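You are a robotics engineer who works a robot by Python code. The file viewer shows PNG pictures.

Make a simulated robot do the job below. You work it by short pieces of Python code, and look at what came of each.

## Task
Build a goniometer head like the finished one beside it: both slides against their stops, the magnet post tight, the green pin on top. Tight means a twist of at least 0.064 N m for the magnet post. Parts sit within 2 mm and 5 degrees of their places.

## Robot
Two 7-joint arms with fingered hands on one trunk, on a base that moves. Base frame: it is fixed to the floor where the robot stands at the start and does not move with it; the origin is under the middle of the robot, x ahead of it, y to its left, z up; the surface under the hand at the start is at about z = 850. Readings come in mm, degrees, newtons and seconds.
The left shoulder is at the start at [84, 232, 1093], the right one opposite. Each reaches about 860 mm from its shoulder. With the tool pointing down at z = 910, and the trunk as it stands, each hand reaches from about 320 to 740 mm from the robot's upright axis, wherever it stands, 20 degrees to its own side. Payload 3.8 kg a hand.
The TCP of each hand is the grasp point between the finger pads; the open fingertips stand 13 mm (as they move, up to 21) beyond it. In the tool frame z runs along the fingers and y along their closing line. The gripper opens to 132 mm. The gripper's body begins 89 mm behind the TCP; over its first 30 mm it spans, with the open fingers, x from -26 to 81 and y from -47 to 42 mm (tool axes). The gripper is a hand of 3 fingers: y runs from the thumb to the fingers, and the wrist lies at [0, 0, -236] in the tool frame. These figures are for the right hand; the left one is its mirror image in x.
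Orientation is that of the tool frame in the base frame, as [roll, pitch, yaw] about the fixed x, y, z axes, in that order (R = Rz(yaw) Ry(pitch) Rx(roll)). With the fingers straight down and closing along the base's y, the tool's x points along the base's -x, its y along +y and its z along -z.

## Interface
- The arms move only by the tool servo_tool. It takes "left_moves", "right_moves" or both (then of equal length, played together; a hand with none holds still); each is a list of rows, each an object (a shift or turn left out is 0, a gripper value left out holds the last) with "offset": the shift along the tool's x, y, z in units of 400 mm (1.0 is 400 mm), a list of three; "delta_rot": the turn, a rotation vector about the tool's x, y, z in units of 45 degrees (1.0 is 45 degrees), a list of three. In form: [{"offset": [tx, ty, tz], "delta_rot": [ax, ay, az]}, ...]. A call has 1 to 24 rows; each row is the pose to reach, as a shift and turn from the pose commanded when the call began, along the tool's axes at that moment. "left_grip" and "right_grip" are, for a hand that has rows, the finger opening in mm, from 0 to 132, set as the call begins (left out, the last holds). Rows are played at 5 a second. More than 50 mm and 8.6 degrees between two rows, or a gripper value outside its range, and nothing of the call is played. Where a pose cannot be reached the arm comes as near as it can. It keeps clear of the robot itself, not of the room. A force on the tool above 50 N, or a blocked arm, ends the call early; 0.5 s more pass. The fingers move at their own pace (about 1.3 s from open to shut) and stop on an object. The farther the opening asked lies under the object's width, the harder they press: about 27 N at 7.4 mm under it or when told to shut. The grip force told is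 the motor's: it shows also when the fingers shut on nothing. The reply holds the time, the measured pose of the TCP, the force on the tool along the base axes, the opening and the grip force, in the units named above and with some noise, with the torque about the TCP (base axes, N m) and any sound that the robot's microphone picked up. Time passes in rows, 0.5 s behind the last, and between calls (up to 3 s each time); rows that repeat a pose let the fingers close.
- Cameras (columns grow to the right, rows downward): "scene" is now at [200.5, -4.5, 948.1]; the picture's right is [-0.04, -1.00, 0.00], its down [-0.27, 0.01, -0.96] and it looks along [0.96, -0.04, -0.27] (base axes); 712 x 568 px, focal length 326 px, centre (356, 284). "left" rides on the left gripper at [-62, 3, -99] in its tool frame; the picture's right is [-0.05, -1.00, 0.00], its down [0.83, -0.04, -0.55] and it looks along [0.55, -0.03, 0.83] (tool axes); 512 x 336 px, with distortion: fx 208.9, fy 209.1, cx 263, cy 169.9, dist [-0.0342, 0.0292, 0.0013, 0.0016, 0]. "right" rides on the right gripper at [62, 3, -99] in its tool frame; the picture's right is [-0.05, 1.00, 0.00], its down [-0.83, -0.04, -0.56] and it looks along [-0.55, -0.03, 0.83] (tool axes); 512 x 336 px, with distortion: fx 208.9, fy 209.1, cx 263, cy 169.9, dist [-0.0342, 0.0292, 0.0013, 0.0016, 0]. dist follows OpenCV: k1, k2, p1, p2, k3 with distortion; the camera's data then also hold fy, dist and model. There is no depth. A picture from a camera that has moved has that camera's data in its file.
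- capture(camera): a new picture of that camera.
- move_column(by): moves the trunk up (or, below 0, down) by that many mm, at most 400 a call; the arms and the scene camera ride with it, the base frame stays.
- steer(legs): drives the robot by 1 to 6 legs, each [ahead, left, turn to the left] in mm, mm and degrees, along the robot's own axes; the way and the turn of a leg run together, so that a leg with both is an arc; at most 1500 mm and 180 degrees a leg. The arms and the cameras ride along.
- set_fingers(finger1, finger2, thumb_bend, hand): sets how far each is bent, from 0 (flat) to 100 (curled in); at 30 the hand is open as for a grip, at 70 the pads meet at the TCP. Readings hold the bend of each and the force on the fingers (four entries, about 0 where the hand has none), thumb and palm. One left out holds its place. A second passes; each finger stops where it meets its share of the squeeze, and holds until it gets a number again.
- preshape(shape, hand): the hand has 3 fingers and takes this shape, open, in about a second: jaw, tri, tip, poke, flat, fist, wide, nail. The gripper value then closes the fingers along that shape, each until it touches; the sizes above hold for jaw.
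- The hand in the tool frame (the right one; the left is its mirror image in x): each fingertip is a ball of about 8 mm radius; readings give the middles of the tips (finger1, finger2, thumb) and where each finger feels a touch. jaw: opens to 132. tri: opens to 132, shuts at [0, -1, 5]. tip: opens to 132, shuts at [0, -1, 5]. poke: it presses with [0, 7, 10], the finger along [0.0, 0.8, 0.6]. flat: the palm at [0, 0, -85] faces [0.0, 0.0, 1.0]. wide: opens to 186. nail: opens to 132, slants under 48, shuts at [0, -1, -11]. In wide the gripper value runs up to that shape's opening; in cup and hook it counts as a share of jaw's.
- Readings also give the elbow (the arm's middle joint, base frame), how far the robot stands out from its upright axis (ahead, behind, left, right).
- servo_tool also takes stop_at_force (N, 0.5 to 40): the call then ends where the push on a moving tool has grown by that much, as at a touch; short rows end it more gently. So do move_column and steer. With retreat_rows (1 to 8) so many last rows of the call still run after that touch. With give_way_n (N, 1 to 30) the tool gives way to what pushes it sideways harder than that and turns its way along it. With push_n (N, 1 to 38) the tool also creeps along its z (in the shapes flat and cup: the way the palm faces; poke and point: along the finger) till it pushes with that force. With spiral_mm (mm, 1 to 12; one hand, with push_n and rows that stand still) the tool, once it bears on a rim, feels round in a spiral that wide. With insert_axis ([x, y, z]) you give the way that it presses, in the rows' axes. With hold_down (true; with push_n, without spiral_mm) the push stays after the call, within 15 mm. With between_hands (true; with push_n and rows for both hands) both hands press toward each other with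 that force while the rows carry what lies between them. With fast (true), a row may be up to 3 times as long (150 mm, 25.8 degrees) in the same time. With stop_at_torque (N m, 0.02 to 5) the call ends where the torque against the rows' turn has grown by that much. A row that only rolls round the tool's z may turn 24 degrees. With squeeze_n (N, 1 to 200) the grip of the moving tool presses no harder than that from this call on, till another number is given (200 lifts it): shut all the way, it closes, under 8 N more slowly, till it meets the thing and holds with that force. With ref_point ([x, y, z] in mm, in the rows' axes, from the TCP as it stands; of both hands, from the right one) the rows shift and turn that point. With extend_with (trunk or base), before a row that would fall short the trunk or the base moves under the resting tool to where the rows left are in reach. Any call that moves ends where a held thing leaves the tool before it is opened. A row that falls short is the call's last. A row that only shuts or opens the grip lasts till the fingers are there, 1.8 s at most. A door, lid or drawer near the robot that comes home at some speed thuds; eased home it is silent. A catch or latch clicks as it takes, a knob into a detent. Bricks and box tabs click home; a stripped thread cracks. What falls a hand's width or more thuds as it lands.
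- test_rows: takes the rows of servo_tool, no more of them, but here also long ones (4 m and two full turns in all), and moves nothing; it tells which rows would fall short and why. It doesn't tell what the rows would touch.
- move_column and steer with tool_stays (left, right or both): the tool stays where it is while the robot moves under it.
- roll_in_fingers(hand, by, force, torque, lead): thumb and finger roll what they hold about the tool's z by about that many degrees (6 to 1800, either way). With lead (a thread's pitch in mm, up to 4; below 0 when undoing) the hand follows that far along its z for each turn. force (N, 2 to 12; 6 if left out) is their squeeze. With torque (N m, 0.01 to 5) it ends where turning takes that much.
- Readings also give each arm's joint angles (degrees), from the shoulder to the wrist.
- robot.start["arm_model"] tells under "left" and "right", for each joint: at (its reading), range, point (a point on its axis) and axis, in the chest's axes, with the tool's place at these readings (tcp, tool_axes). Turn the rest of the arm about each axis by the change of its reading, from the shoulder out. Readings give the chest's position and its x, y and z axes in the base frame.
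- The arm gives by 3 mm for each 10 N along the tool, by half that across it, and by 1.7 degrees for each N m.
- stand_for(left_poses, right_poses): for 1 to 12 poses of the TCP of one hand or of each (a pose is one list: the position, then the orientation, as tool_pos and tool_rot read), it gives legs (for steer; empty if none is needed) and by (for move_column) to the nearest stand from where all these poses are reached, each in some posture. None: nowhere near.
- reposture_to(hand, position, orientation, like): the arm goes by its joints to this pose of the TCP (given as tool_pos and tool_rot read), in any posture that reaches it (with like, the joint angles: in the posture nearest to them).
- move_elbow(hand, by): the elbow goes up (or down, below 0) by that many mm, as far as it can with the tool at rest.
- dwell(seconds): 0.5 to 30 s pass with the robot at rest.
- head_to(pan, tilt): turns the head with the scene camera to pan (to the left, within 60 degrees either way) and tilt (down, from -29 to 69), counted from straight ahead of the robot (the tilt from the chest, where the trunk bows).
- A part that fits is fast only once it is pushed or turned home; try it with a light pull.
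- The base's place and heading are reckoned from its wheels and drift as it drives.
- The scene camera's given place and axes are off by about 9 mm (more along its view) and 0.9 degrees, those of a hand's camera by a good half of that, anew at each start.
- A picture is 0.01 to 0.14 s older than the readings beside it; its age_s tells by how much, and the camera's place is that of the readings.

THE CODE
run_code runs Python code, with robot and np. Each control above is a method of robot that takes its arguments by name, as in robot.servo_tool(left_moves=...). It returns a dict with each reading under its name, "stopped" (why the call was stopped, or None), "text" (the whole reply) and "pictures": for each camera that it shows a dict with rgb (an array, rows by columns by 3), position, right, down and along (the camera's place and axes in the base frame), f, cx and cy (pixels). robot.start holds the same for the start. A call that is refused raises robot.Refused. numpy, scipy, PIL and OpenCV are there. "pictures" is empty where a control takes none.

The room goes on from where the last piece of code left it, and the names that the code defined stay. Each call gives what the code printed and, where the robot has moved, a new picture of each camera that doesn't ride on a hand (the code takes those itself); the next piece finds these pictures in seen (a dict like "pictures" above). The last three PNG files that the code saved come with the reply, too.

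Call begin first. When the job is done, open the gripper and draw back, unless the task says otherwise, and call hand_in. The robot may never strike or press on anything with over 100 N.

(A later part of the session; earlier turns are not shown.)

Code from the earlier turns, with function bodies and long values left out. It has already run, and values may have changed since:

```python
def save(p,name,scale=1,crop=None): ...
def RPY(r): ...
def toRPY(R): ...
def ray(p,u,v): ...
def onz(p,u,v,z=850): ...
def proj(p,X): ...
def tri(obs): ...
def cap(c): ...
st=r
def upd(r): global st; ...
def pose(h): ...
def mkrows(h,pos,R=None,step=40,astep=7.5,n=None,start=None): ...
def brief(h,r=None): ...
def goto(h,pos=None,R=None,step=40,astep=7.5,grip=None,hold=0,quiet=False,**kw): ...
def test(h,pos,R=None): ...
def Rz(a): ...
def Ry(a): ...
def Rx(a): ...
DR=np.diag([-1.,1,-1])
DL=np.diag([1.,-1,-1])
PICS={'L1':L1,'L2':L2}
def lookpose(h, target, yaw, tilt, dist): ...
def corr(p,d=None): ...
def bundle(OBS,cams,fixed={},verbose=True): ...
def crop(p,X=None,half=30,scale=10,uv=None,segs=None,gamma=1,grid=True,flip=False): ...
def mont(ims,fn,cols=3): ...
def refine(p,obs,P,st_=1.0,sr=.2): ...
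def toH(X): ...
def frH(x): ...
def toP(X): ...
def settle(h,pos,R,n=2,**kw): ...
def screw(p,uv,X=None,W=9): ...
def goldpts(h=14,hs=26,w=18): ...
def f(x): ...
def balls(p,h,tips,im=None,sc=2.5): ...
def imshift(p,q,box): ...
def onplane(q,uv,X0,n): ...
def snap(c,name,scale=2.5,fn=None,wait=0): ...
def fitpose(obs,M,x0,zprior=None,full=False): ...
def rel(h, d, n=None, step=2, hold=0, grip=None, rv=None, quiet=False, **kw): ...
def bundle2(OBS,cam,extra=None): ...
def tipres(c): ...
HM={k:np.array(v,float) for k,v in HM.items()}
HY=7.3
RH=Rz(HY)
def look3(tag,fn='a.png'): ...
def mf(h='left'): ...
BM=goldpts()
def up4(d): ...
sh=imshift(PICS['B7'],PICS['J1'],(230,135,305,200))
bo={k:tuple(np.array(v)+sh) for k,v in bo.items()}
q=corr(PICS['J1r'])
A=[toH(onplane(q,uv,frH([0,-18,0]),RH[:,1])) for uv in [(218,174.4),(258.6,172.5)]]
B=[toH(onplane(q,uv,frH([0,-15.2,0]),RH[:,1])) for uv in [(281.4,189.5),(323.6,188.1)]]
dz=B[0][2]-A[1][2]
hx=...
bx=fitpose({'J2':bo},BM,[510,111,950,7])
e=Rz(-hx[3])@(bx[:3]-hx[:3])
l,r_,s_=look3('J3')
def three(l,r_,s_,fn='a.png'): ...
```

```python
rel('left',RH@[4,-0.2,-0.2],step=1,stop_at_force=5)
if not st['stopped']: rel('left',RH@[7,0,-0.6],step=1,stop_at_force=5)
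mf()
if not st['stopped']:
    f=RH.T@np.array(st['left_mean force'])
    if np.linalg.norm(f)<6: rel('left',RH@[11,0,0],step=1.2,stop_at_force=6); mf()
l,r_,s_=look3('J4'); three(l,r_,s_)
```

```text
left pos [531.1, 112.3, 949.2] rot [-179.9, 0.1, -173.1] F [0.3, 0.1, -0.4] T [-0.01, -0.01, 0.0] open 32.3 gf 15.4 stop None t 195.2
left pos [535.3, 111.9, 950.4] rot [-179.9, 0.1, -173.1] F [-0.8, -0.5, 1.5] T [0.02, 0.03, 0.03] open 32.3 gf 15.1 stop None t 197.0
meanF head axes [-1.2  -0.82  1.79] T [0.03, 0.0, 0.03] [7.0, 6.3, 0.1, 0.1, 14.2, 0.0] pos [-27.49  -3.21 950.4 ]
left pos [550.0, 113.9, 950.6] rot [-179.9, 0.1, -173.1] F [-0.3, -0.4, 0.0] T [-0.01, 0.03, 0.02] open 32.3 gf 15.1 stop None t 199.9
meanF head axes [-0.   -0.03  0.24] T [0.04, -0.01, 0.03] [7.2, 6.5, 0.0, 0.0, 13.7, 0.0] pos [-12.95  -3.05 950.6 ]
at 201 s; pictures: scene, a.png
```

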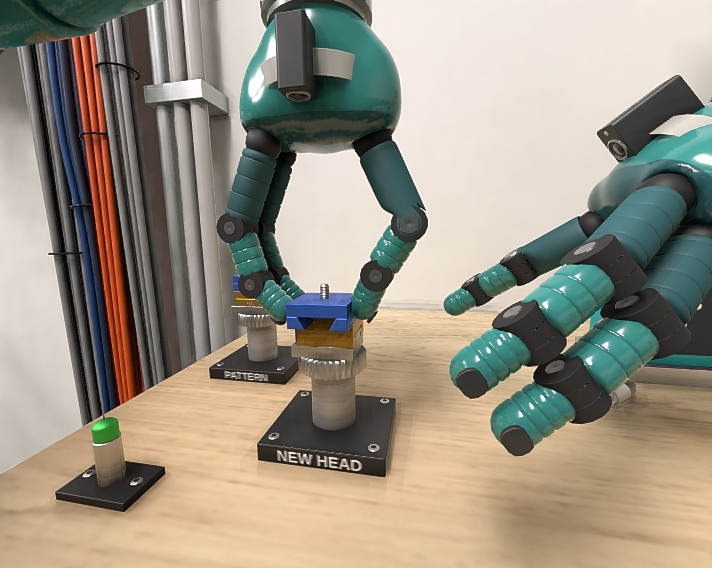

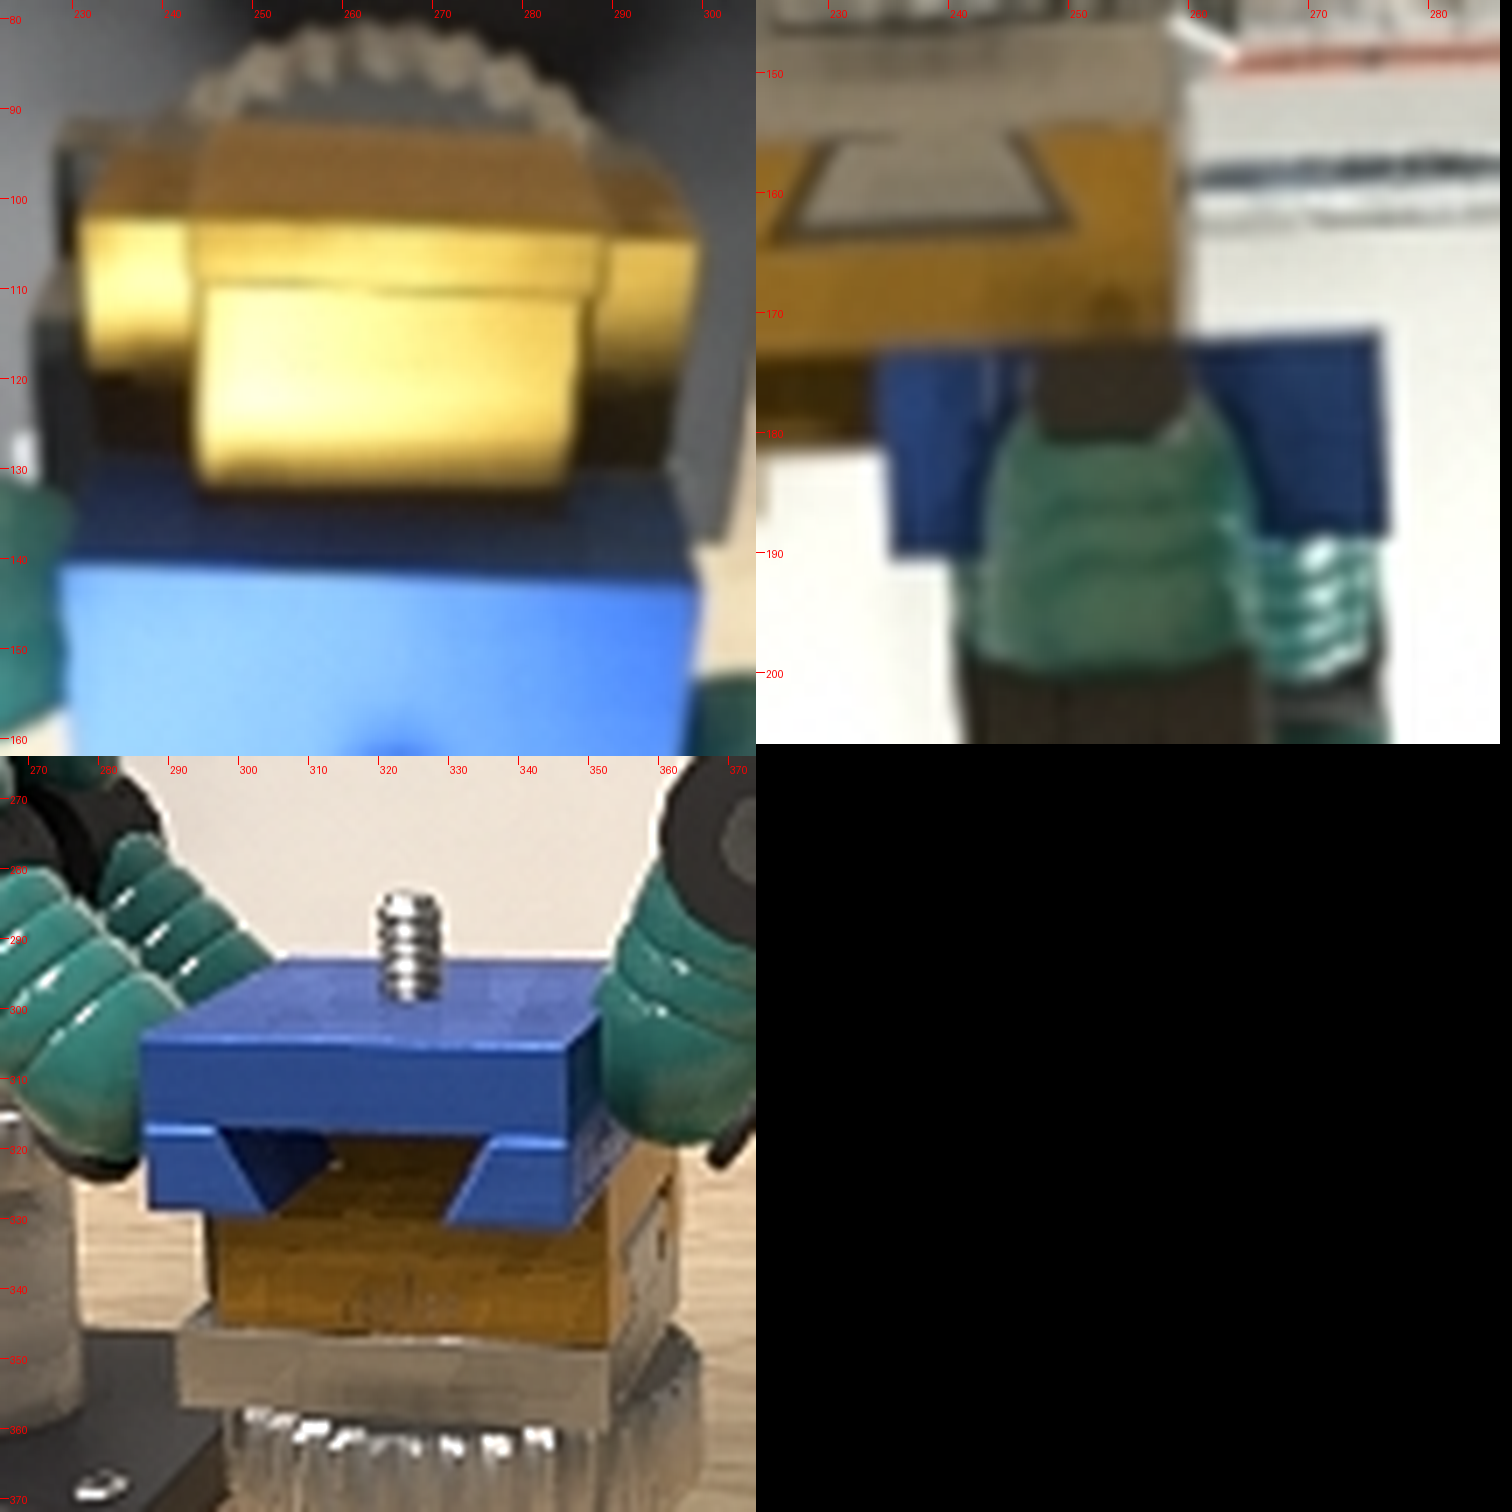

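```python
rel('left',RH@[9,0.3,0],step=1.2,stop_at_force=6); mf()
rel('left',RH@[10,0.3,0],step=.8,stop_at_force=7); mf()
l,r_,s_=look3('J5'); three(l,r_,s_)
```

```text
left pos [558.9, 114.7, 949.7] rot [-179.9, 0.1, -173.1] F [0.1, -0.8, -0.1] T [-0.01, 0.03, -0.02] open 32.3 gf 15.3 stop None t 202.5
meanF head axes [-0.05 -0.25 -0.06] T [0.0, 0.0, 0.01] [7.0, 6.5, 0.0, 0.0, 13.6, 0.1] pos [ -3.91  -3.3  949.7 ]
left pos [565.8, 117.3, 949.4] rot [-179.9, 0.0, -173.2] F [-3.4, -0.8, 1.3] T [0.01, 0.05, 0.0] open 32.3 gf 15.2 stop None t 205.8
meanF head axes [-4.52 -0.67  2.03] T [0.0, 0.01, -0.02] [6.7, 6.5, 0.0, 0.1, 14.1, 0.0] pos [  3.45  -1.73 949.4 ]
at 206 s; pictures: scene, a.png
```

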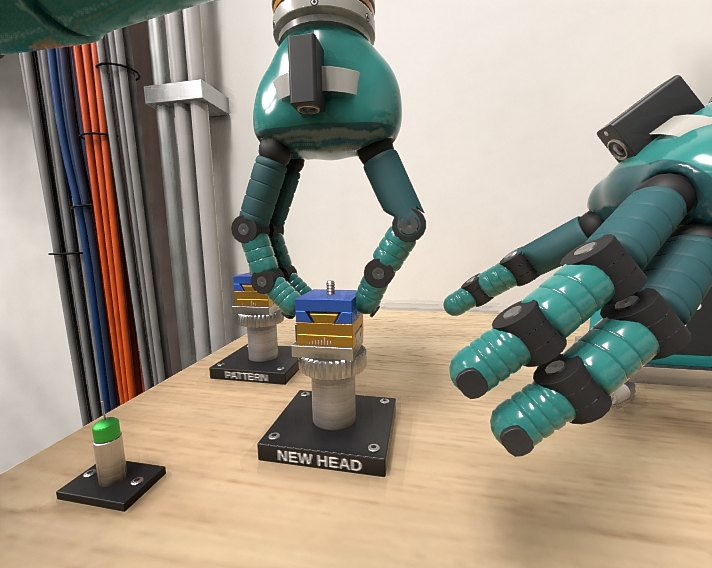

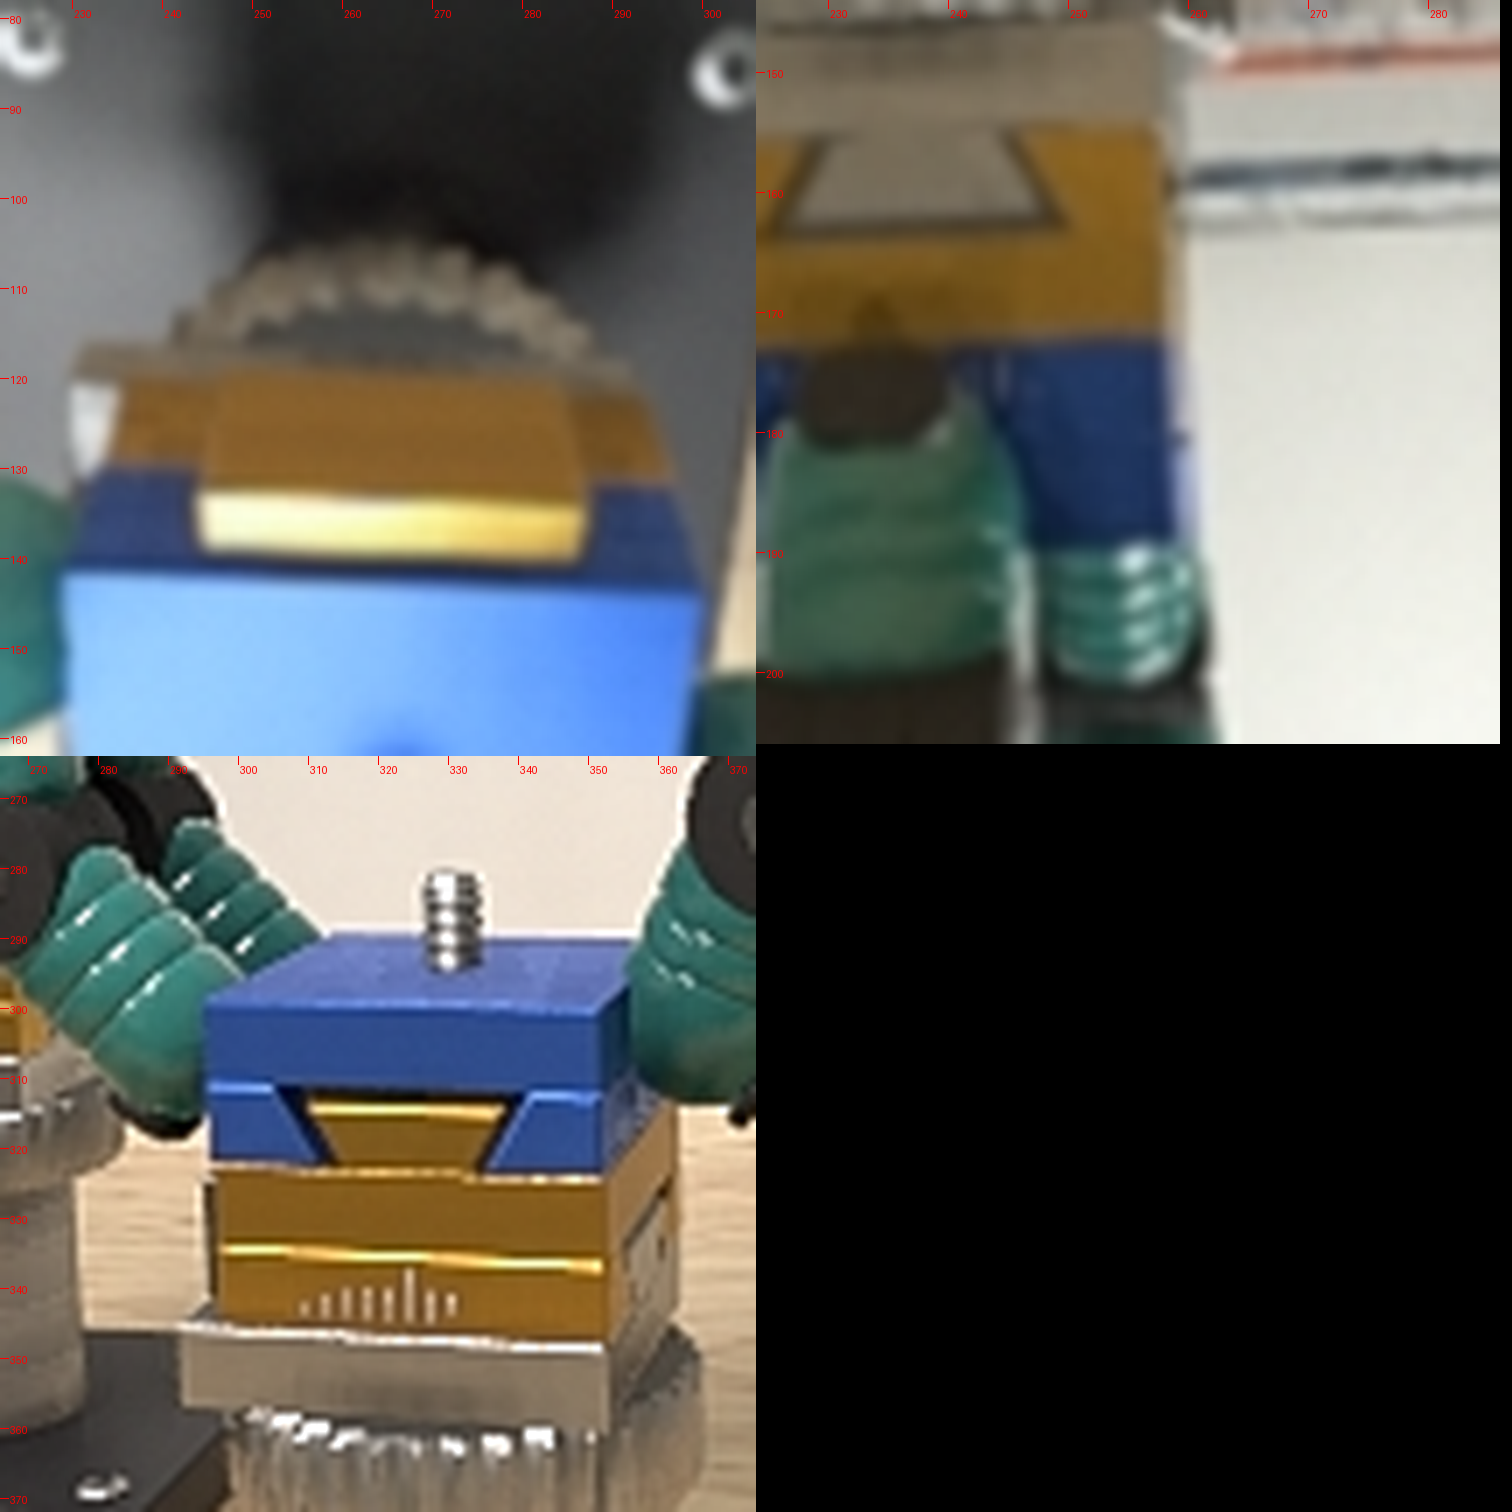

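```python
rel('left',[0,0,0],n=1,hold=4,grip=58)
rel('left',[0,0,70],step=10)
snap('left','J6',wait=.5)
goto('right',[560,-70,1000],Rz(HY+90)@Ry(-35)@DR,step=25)
goto('left',[560,250,1090],Rz(-120)@DL,step=25)
goto('left',[560,380,1090],Rz(-60)@DL,step=30)
goto('right',[530,-220,1030],Rz(70)@DR,step=30)
goto('right',[512,-310,950],Rz(60)@DR,step=25,hold=2)
snap('right','M1',wait=.6,fn='a.png')
print(st['right_joint angles'],st['right_elbow'])
```

```text
left pos [565.5, 117.2, 949.6] rot [-179.9, 0.1, -173.1] F [0.3, -0.3, 0.9] T [0.01, 0.01, 0.02] open 57.5 gf 0.1 stop None t 209.2
left pos [568.0, 118.7, 1018.4] rot [-179.9, 0.1, -173.2] F [-0.3, 0.0, 1.3] T [0.02, 0.02, -0.01] open 57.5 gf 0.1 stop None t 211.1
right pos [560.4, -71.0, 998.4] rot [-179.8, 34.9, -82.5] F [0.5, 0.1, 0.4] T [-0.01, 0.01, 0.02] open 132.1 gf 0.2 stop None t 213.0
left pos [561.8, 248.2, 1091.9] rot [179.9, 0.0, -120.0] F [-0.2, -0.3, 0.1] T [-0.01, -0.04, 0.03] open 57.9 gf 0.0 stop None t 215.1
left pos [558.3, 378.5, 1089.5] rot [179.7, 0.2, -59.8] F [-0.8, -0.1, -0.3] T [0.03, -0.01, -0.01] open 57.9 gf 0.0 stop None t 217.3
right pos [530.1, -219.6, 1029.9] rot [-179.6, 0.2, -110.2] F [-0.4, 0.1, 0.5] T [0.01, -0.01, 0.01] open 132.1 gf 0.1 stop None t 219.0
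right pos [511.5, -309.5, 948.1] rot [179.7, 0.1, -119.7] F [0.9, 0.5, 0.2] T [0.02, 0.0, 0.01] open 132.1 gf 0.0 stop None t 220.5
[128.9, 107.6, -92.2, 136.9, -71.4, 85.9, 84.2] [317.1, -534.8, 1197.2]
at 221 s; pictures: scene, a.png
```

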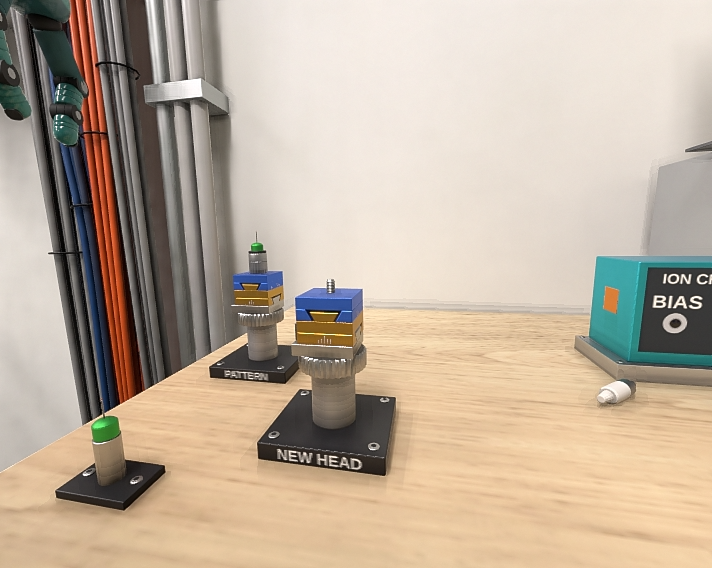

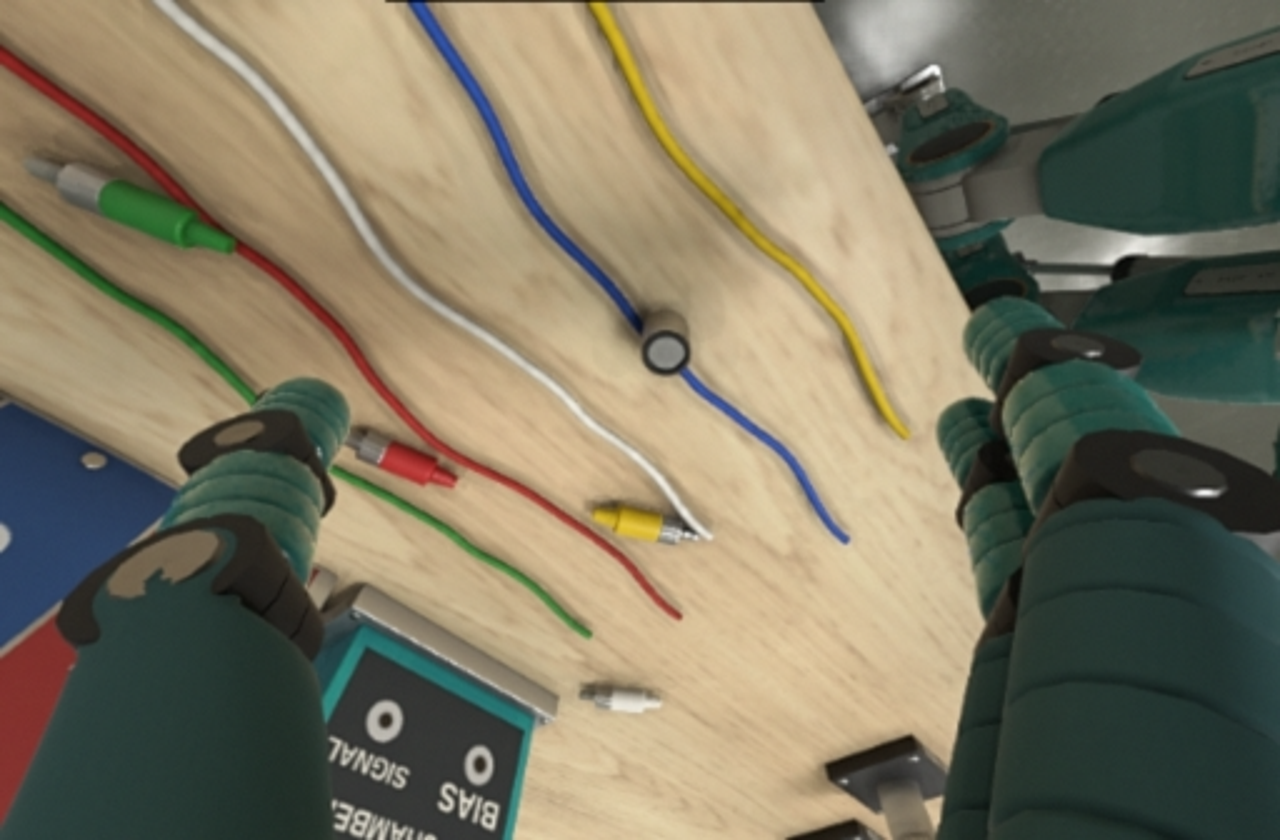

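```python
r=upd(robot.preshape(shape='tip',hand='right')); print({k:r[k] for k in r if k.startswith('right')})
c=onz(corr(PICS['M1']),666/2.5,351/2.5,872); print(c)
goto('right',[c[0],c[1]-5,915],Rz(97)@DR,step=20,hold=2,grip=50)
snap('right','M2',wait=.6,fn='a.png'); print(st['right_fingertips'])
upd(robot.head_to(pan=-55,tilt=14)); s_=snap('scene','M2s')
mont([crop(PICS['M1'],c-[0,0,10],half=30,scale=11),crop(PICS['M2'],c-[0,0,10],half=30,scale=11),crop(s_,c,half=41,scale=8)],'b.png',2)
```

```text
{'right_tool_pos': [511.5, -309.4, 948.3], 'right_tool_rot': [179.7, 0.0, -119.7], 'right_wrist_force': [0.3, 0.0, -0.1], 'right_torque': [0.01, -0.01, 0.02], 'right_opening': 132.1, 'right_finger_force': 0.1, 'right_shape': 'tip', 'right_bend': [30.0, 30.0, 30.0], 'right_finger forces': [0.0, 0.1, 0.1, 0.0, 0.0, 0.1], 'right_fingertips': [[12.2, 73.4, 5.4], [-11.9, 74.0, 5.3], [0.3, -74.7, 4.7]], 'right_joint angles': [128.9, 107.6, -92.2, 136.9, -71.4, 85.9, 84.2], 'right_elbow': [317.1, -534.8, 1197.2]}
[ 517.26 -289.74  872.  ]
right pos [519.1, -295.4, 914.9] rot [179.8, 0.2, -83.0] F [-0.1, 0.3, 0.1] T [-0.02, 0.0, 0.0] open 50.8 gf 0.2 stop None t 223.8
[[11.7, 33.0, 4.7], [-12.2, 32.9, 4.4], [0.1, -33.7, 3.9]]
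at 226 s; pictures: scene, a.png, b.png
```

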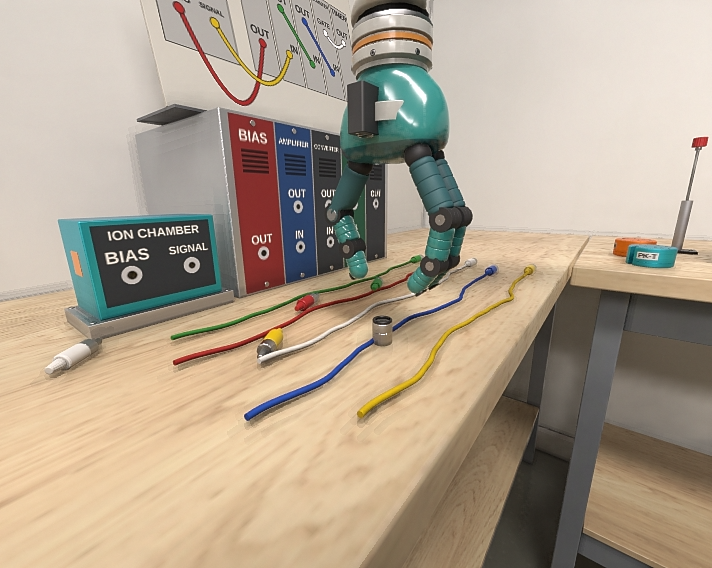

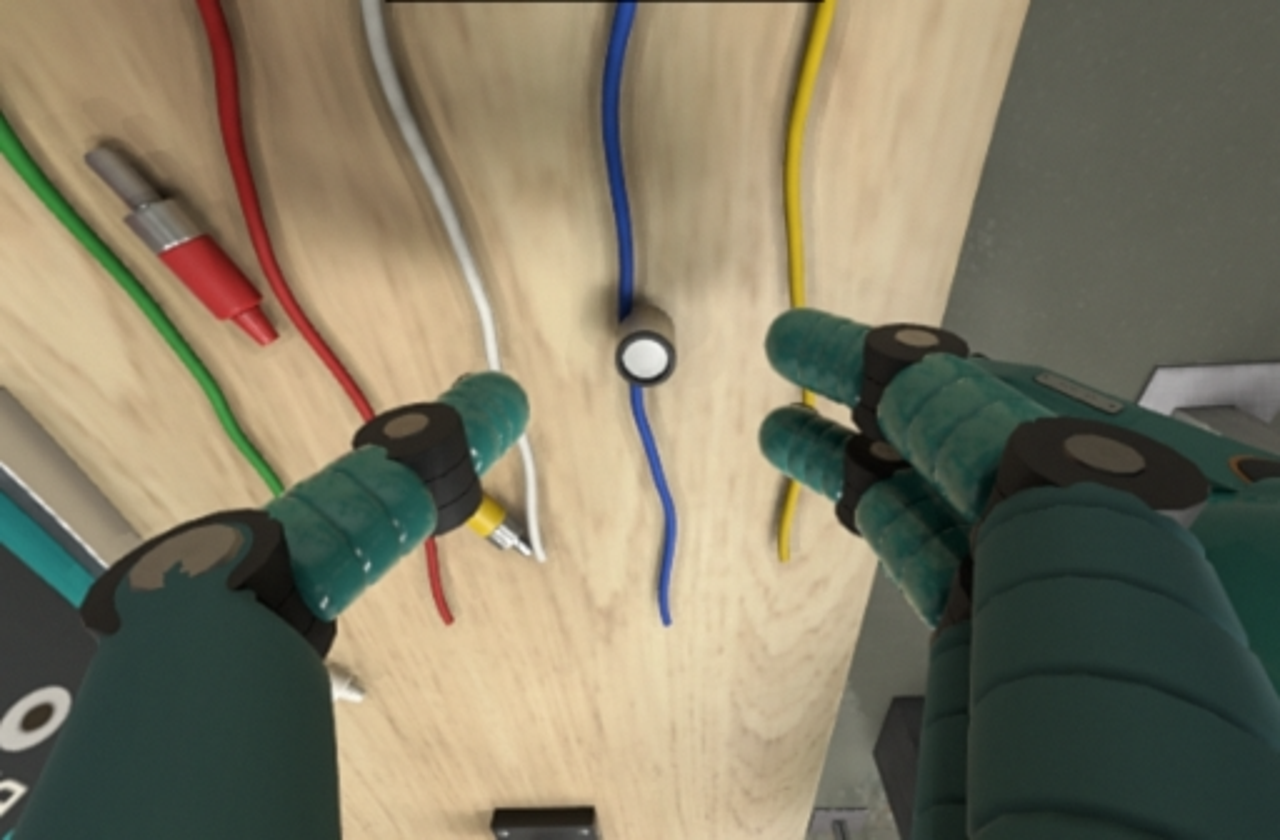

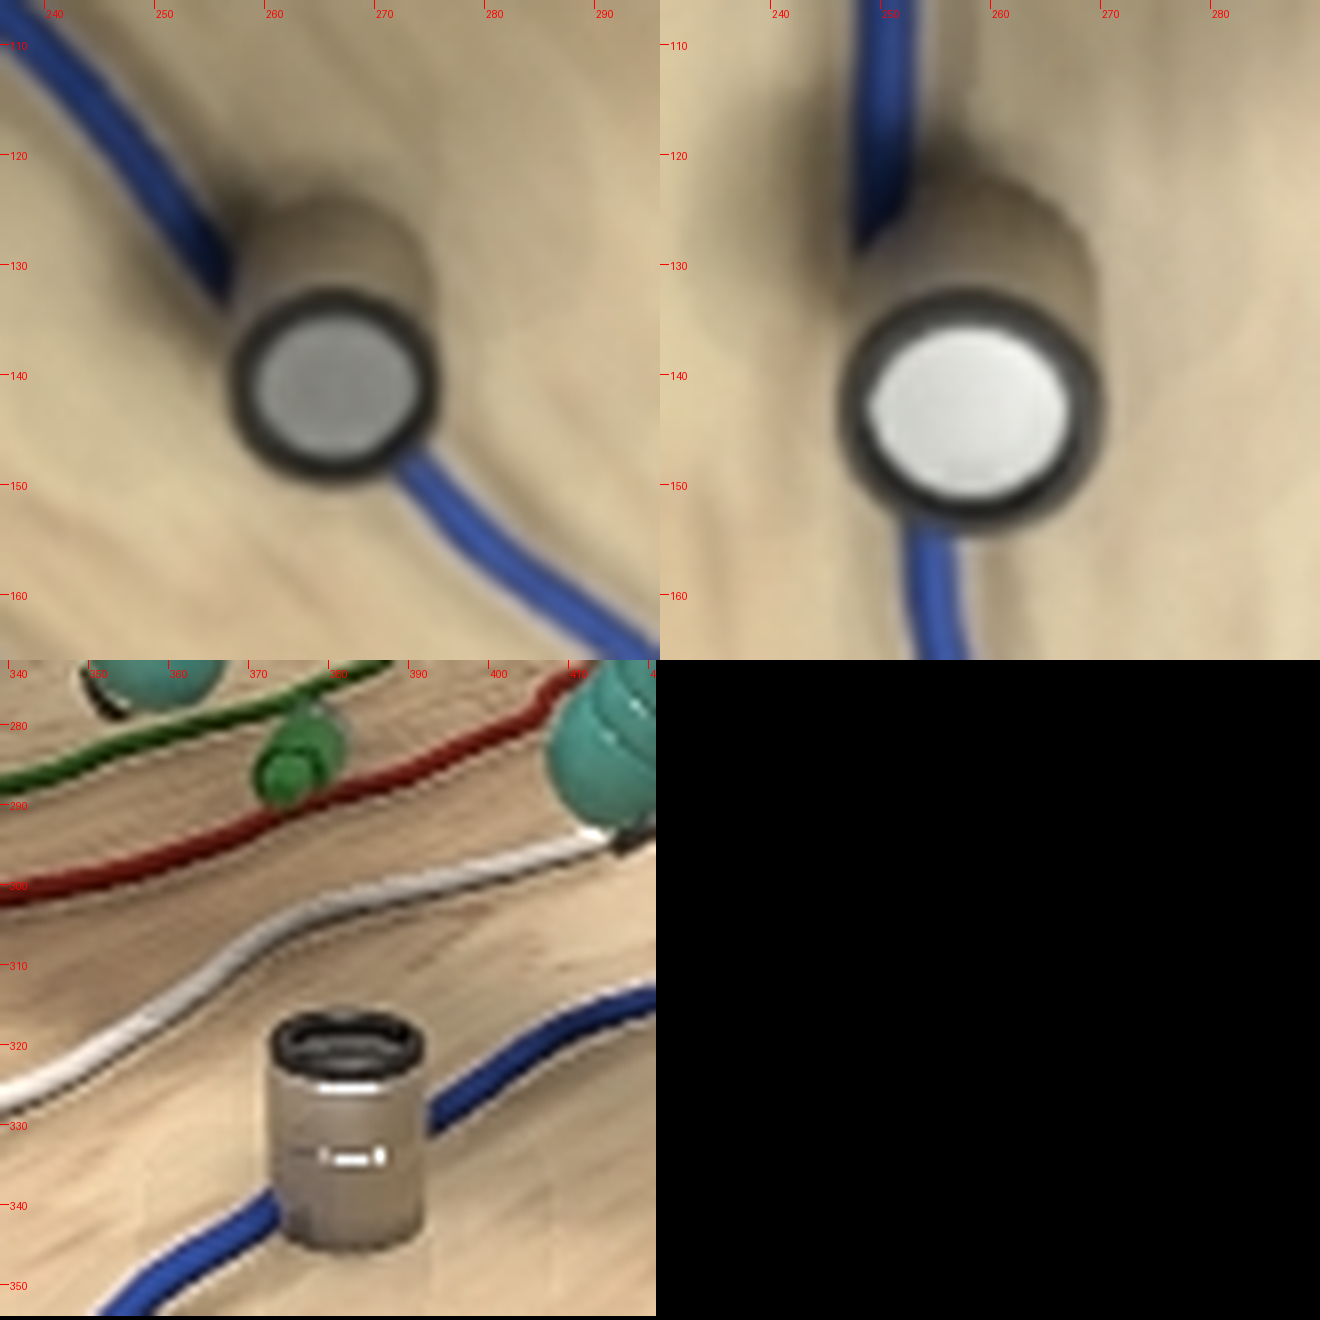

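```python
for g in (30,15,0):
    rel('right',[0,0,0],n=1,hold=4,grip=g,squeeze_n=10); print(g,st['right_fingertips'],st['right_bend'])
snap('right','M3',fn='a.png'); s_=snap('scene','M3s')
mont([crop(s_,uv=(390,260),half=80,scale=6)],'b.png')
rel('right',[0,0,0],n=1,hold=4,grip=40)
X,e=tri([(corr(PICS['M1']),266.3,141.3),(corr(PICS['M2']),258.3,143.2),(corr(PICS['M2s']),382.5,320.3)]); print(X,e)
X,e=tri([(corr(PICS['M1']),266.3,141.3),(corr(PICS['M2']),258.3,143.2)]); print(X,e)
balls(PICS['M2'],'right',PICS['M2']['tips'],sc=4).crop((600,400,1500,900)).save('c.png')
```

```text
right pos [519.2, -295.5, 915.0] rot [179.8, 0.2, -83.0] F [-0.3, 0.0, 0.2] T [0.0, 0.03, 0.01] open 31.2 gf 0.1 stop None t 227.8
30 [[12.4, 22.5, 4.6], [-11.9, 22.7, 5.1], [0.3, -23.4, 3.3]] [61.0, 61.0, 61.0]
right pos [519.2, -295.5, 915.0] rot [179.8, 0.2, -83.0] F [-0.1, 0.4, -0.4] T [0.0, 0.01, -0.02] open 15.9 gf 0.1 stop None t 229.8
15 [[12.5, 15.2, 4.8], [-12.0, 15.0, 5.1], [-0.3, -17.4, 4.4]] [66.0, 66.0, 65.0]
right pos [519.2, -295.5, 915.0] rot [179.8, 0.2, -83.0] F [0.5, -0.5, -0.2] T [-0.03, -0.03, 0.01] open 0.0 gf 10.2 stop None t 231.4
0 [[12.1, 4.7, 3.9], [-12.0, 5.5, 3.6], [0.4, -3.0, 2.6]] [72.0, 72.0, 70.0]
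right pos [519.2, -295.5, 915.0] rot [179.8, 0.2, -83.0] F [-0.5, -1.1, 0.4] T [-0.01, 0.0, -0.03] open 40.1 gf 0.0 stop None t 233.2
[ 517.11 -287.76  867.38] [array([ 1.3, -1.5]), array([ 2.1, -2.1]), array([-3.9, -1.6])]
[ 518.4  -287.8   870.15] [array([0.1, 0.5]), array([ 0.2, -0.6])]
at 233 s; pictures: scene, a.png, b.png, c.png
```

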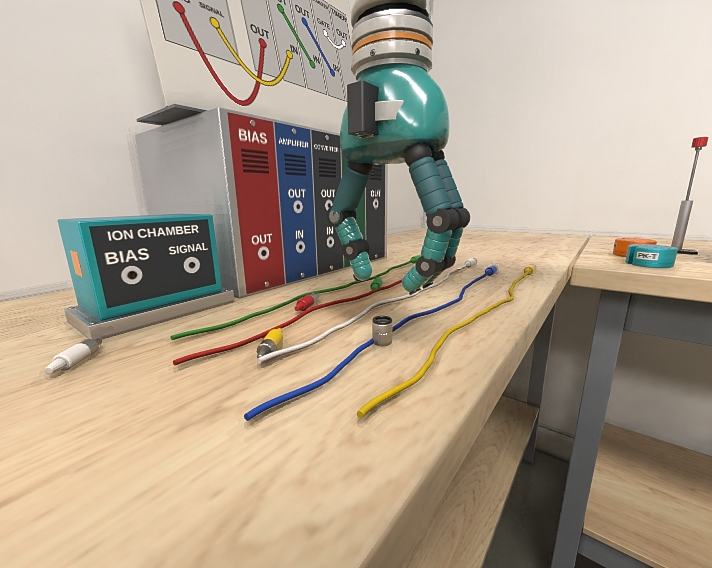

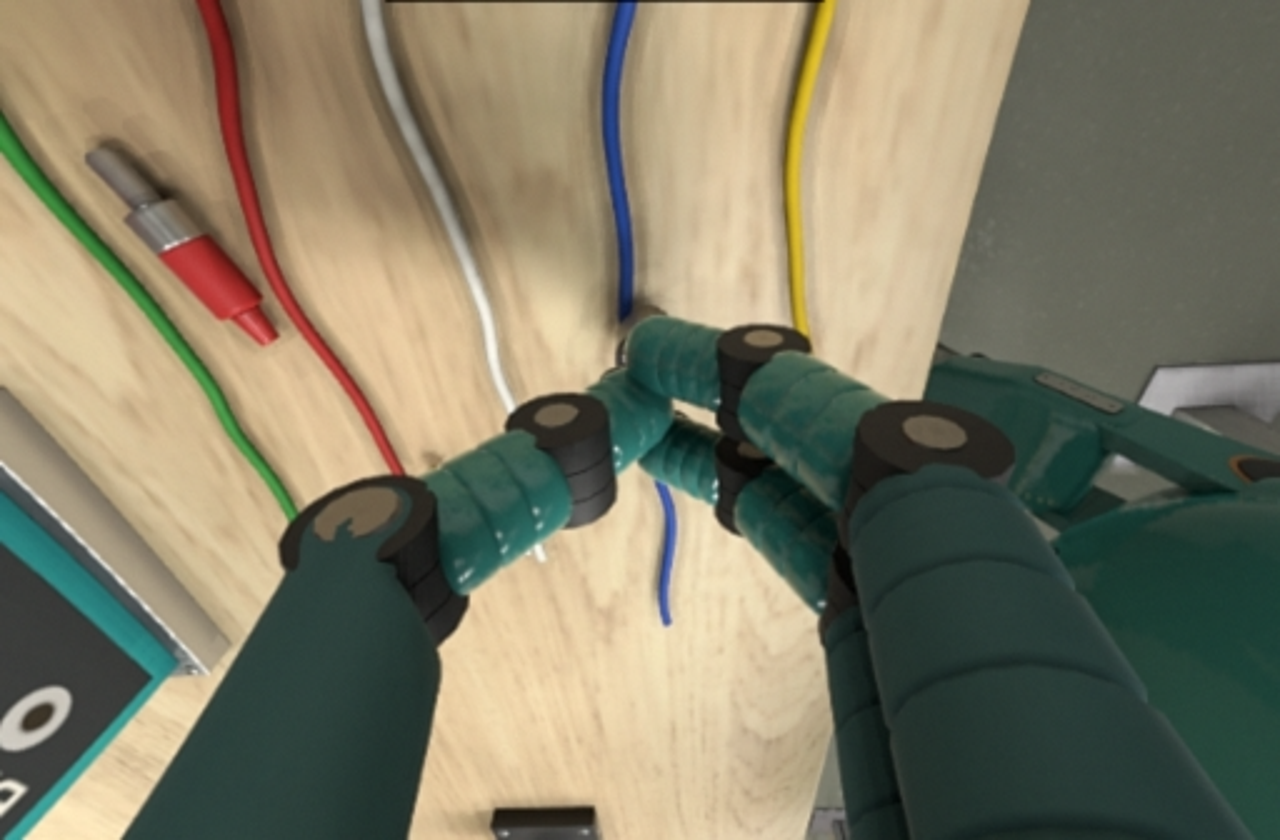

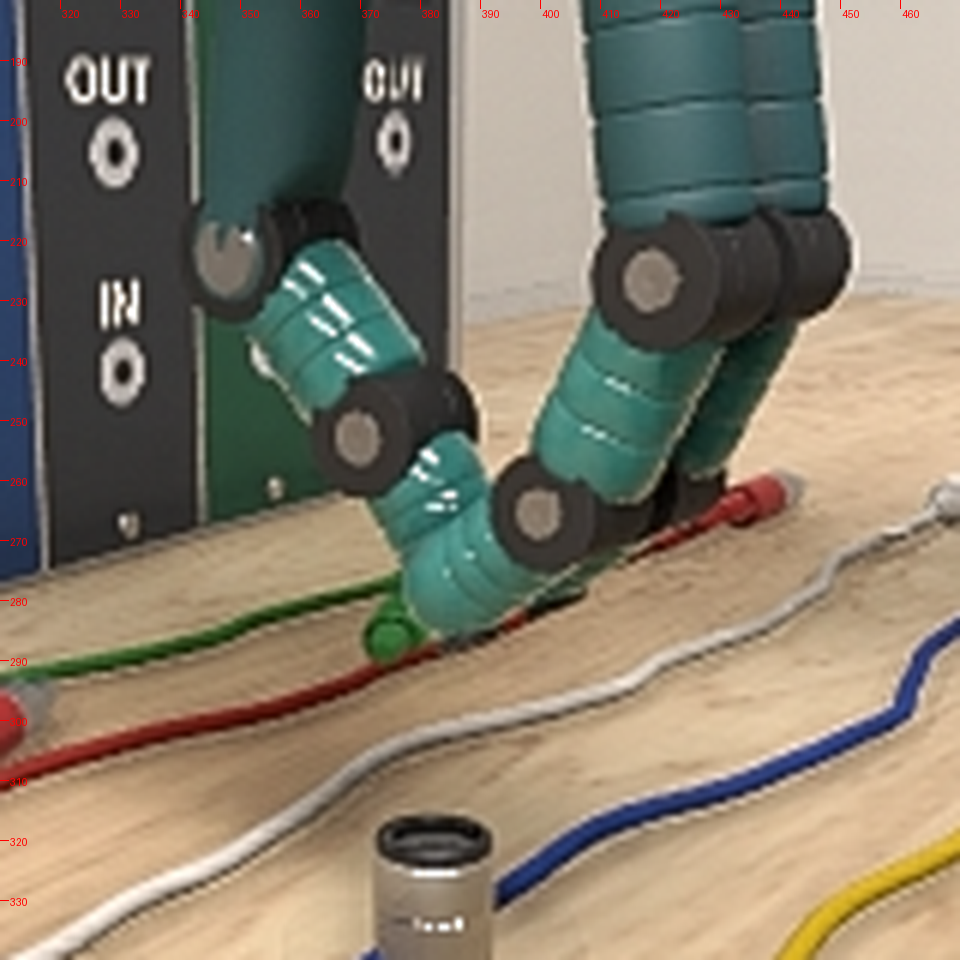

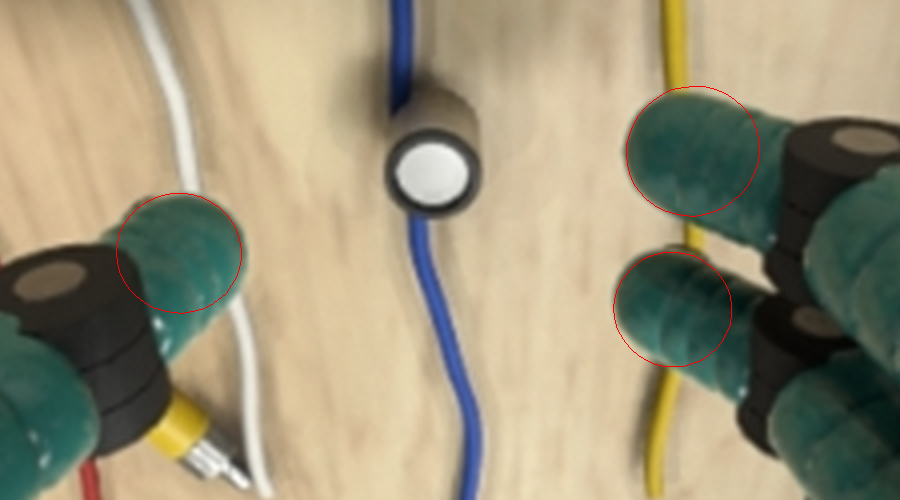

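```python
RP=Rz(97)@DR
c=onz(corr(PICS['M2']),258.3,143.2,871); print(c)
tp=c-2*RP[:,1]
goto('right',[tp[0],tp[1],890],RP,step=8,hold=2)
p=snap('right','M4',wait=.6); balls(p,'right',p['tips'],sc=4).crop((600,400,1500,900)).save('a.png'); print(p['tool'][0])
```

```text
[ 518.53 -287.72  871.  ]
right pos [518.6, -288.1, 891.2] rot [-179.8, -0.4, -83.1] F [0.5, 0.7, -0.8] T [0.0, -0.03, 0.02] open 40.1 gf 0.0 stop None t 234.5
[ 519.58 -290.73  890.82]
at 235 s; pictures: scene, a.png
```

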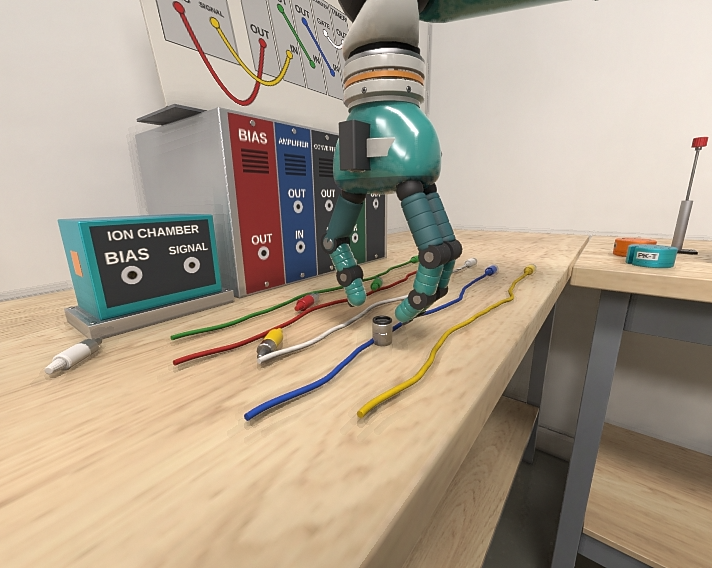

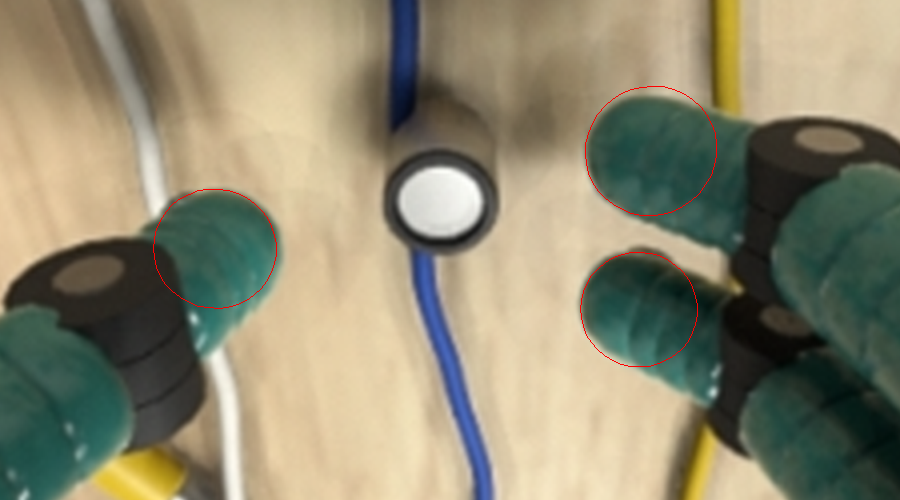

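```python
def circ(C,r,R=np.eye(3),n=32,col='red'):
    P_=[np.array(C)+R@[r*np.cos(a),r*np.sin(a),0] for a in np.linspace(0,2*np.pi,n+1)]
    return [(P_[i],P_[i+1],col) for i in range(n)]
t,Rt=p['tool']; c=onz(corr(p),260.25,150.25,871); ct=Rt.T@(c-t); print(c,ct)
d=Rt@(ct-[0,2,0]); d[2]=869-t[2]
rel('right',d,step=3,hold=2,stop_at_force=3)
p=snap('right','M5',wait=.6); t,Rt=p['tool']; print(t)
C=t+Rt@[0,2,0]
mont([crop(p,uv=(260,160),half=45,scale=10,segs=circ([C[0],C[1],871],9)+circ([C[0],C[1],850],9,col='yellow'))],'a.png')
```

```text
[ 518.47 -289.01  871.  ] [-2.02  0.89 19.8 ]
right pos [520.5, -285.8, 869.9] rot [-179.9, -0.4, -83.0] F [0.1, -1.5, 0.0] T [-0.03, -0.01, 0.0] open 40.1 gf 0.0 stop None t 237.3
[ 518.92 -285.65  869.03]
at 238 s; pictures: scene, a.png
```

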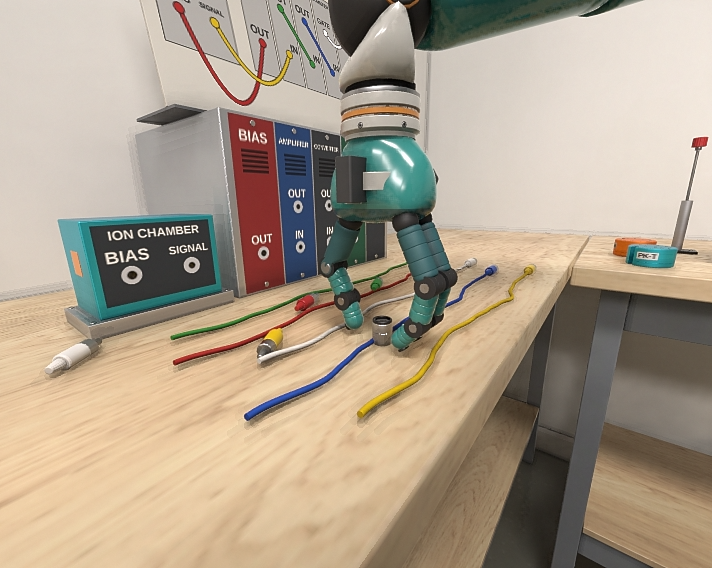

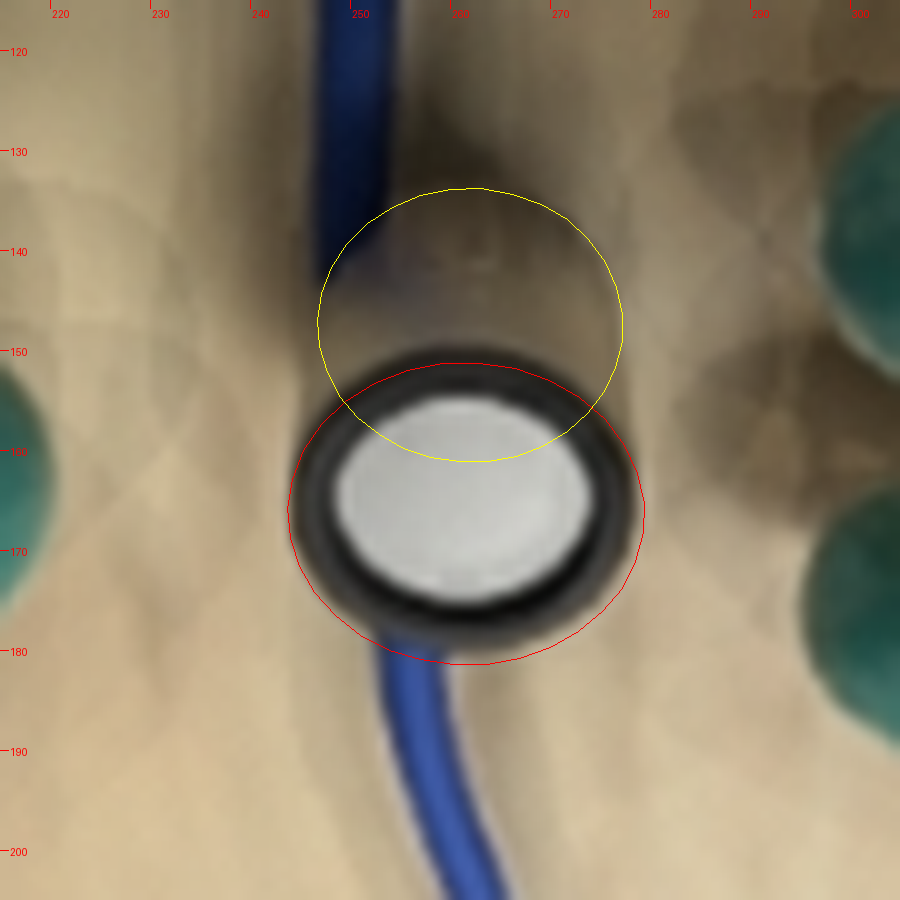

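```python
rel('right',[0,0,0],n=1,hold=3,grip=24)
r=rel('right',[0,0,0],n=1,hold=6,grip=0,squeeze_n=10)
for k in ['right_fingertips','right_touch','right_finger forces']: print(k,r.get(k))
snap('right','M6',wait=.5)
rel('right',[0,0,30],step=5)
p=snap('right','M7',wait=.6); s_=snap('scene','M7s'); print(st['right_mean force'],st.get('right_touch'))
mont([crop(PICS[k],uv=(260,160),half=40,scale=9) for k in ['M6','M7']]+[crop(s_,uv=(383,295),half=45,scale=8)],'a.png',2)
```

```text
right pos [520.5, -285.8, 870.1] rot [-179.9, -0.4, -83.0] F [0.5, 0.6, -0.1] T [0.01, 0.0, -0.02] open 23.3 gf 0.0 stop None t 239.5
right pos [520.5, -285.8, 870.0] rot [-179.9, -0.4, -83.0] F [0.2, 0.4, 0.6] T [0.03, 0.03, -0.02] open 8.2 gf 8.4 stop None t 241.7
right_fingertips [[12.2, 13.1, 5.0], [-11.7, 11.0, 5.0], [0.2, -13.2, 4.2]]
right_touch [[8.1, 8.1, 5.2], [-7.3, 7.1, 4.7], [0.9, -6.4, 3.8]]
right_finger forces [4.8, 3.6, 0.0, 0.0, 8.3, 0.1]
right pos [518.8, -286.6, 898.9] rot [-179.8, -0.4, -83.0] F [1.1, -0.6, -0.2] T [-0.01, -0.01, -0.01] open 8.2 gf 8.4 stop None t 244.1
[-0.04, -0.34, -0.5] [[8.0, 8.2, 4.6], [-7.5, 7.1, 5.5], [-0.1, -5.6, 4.2]]
at 245 s; pictures: scene, a.png
```

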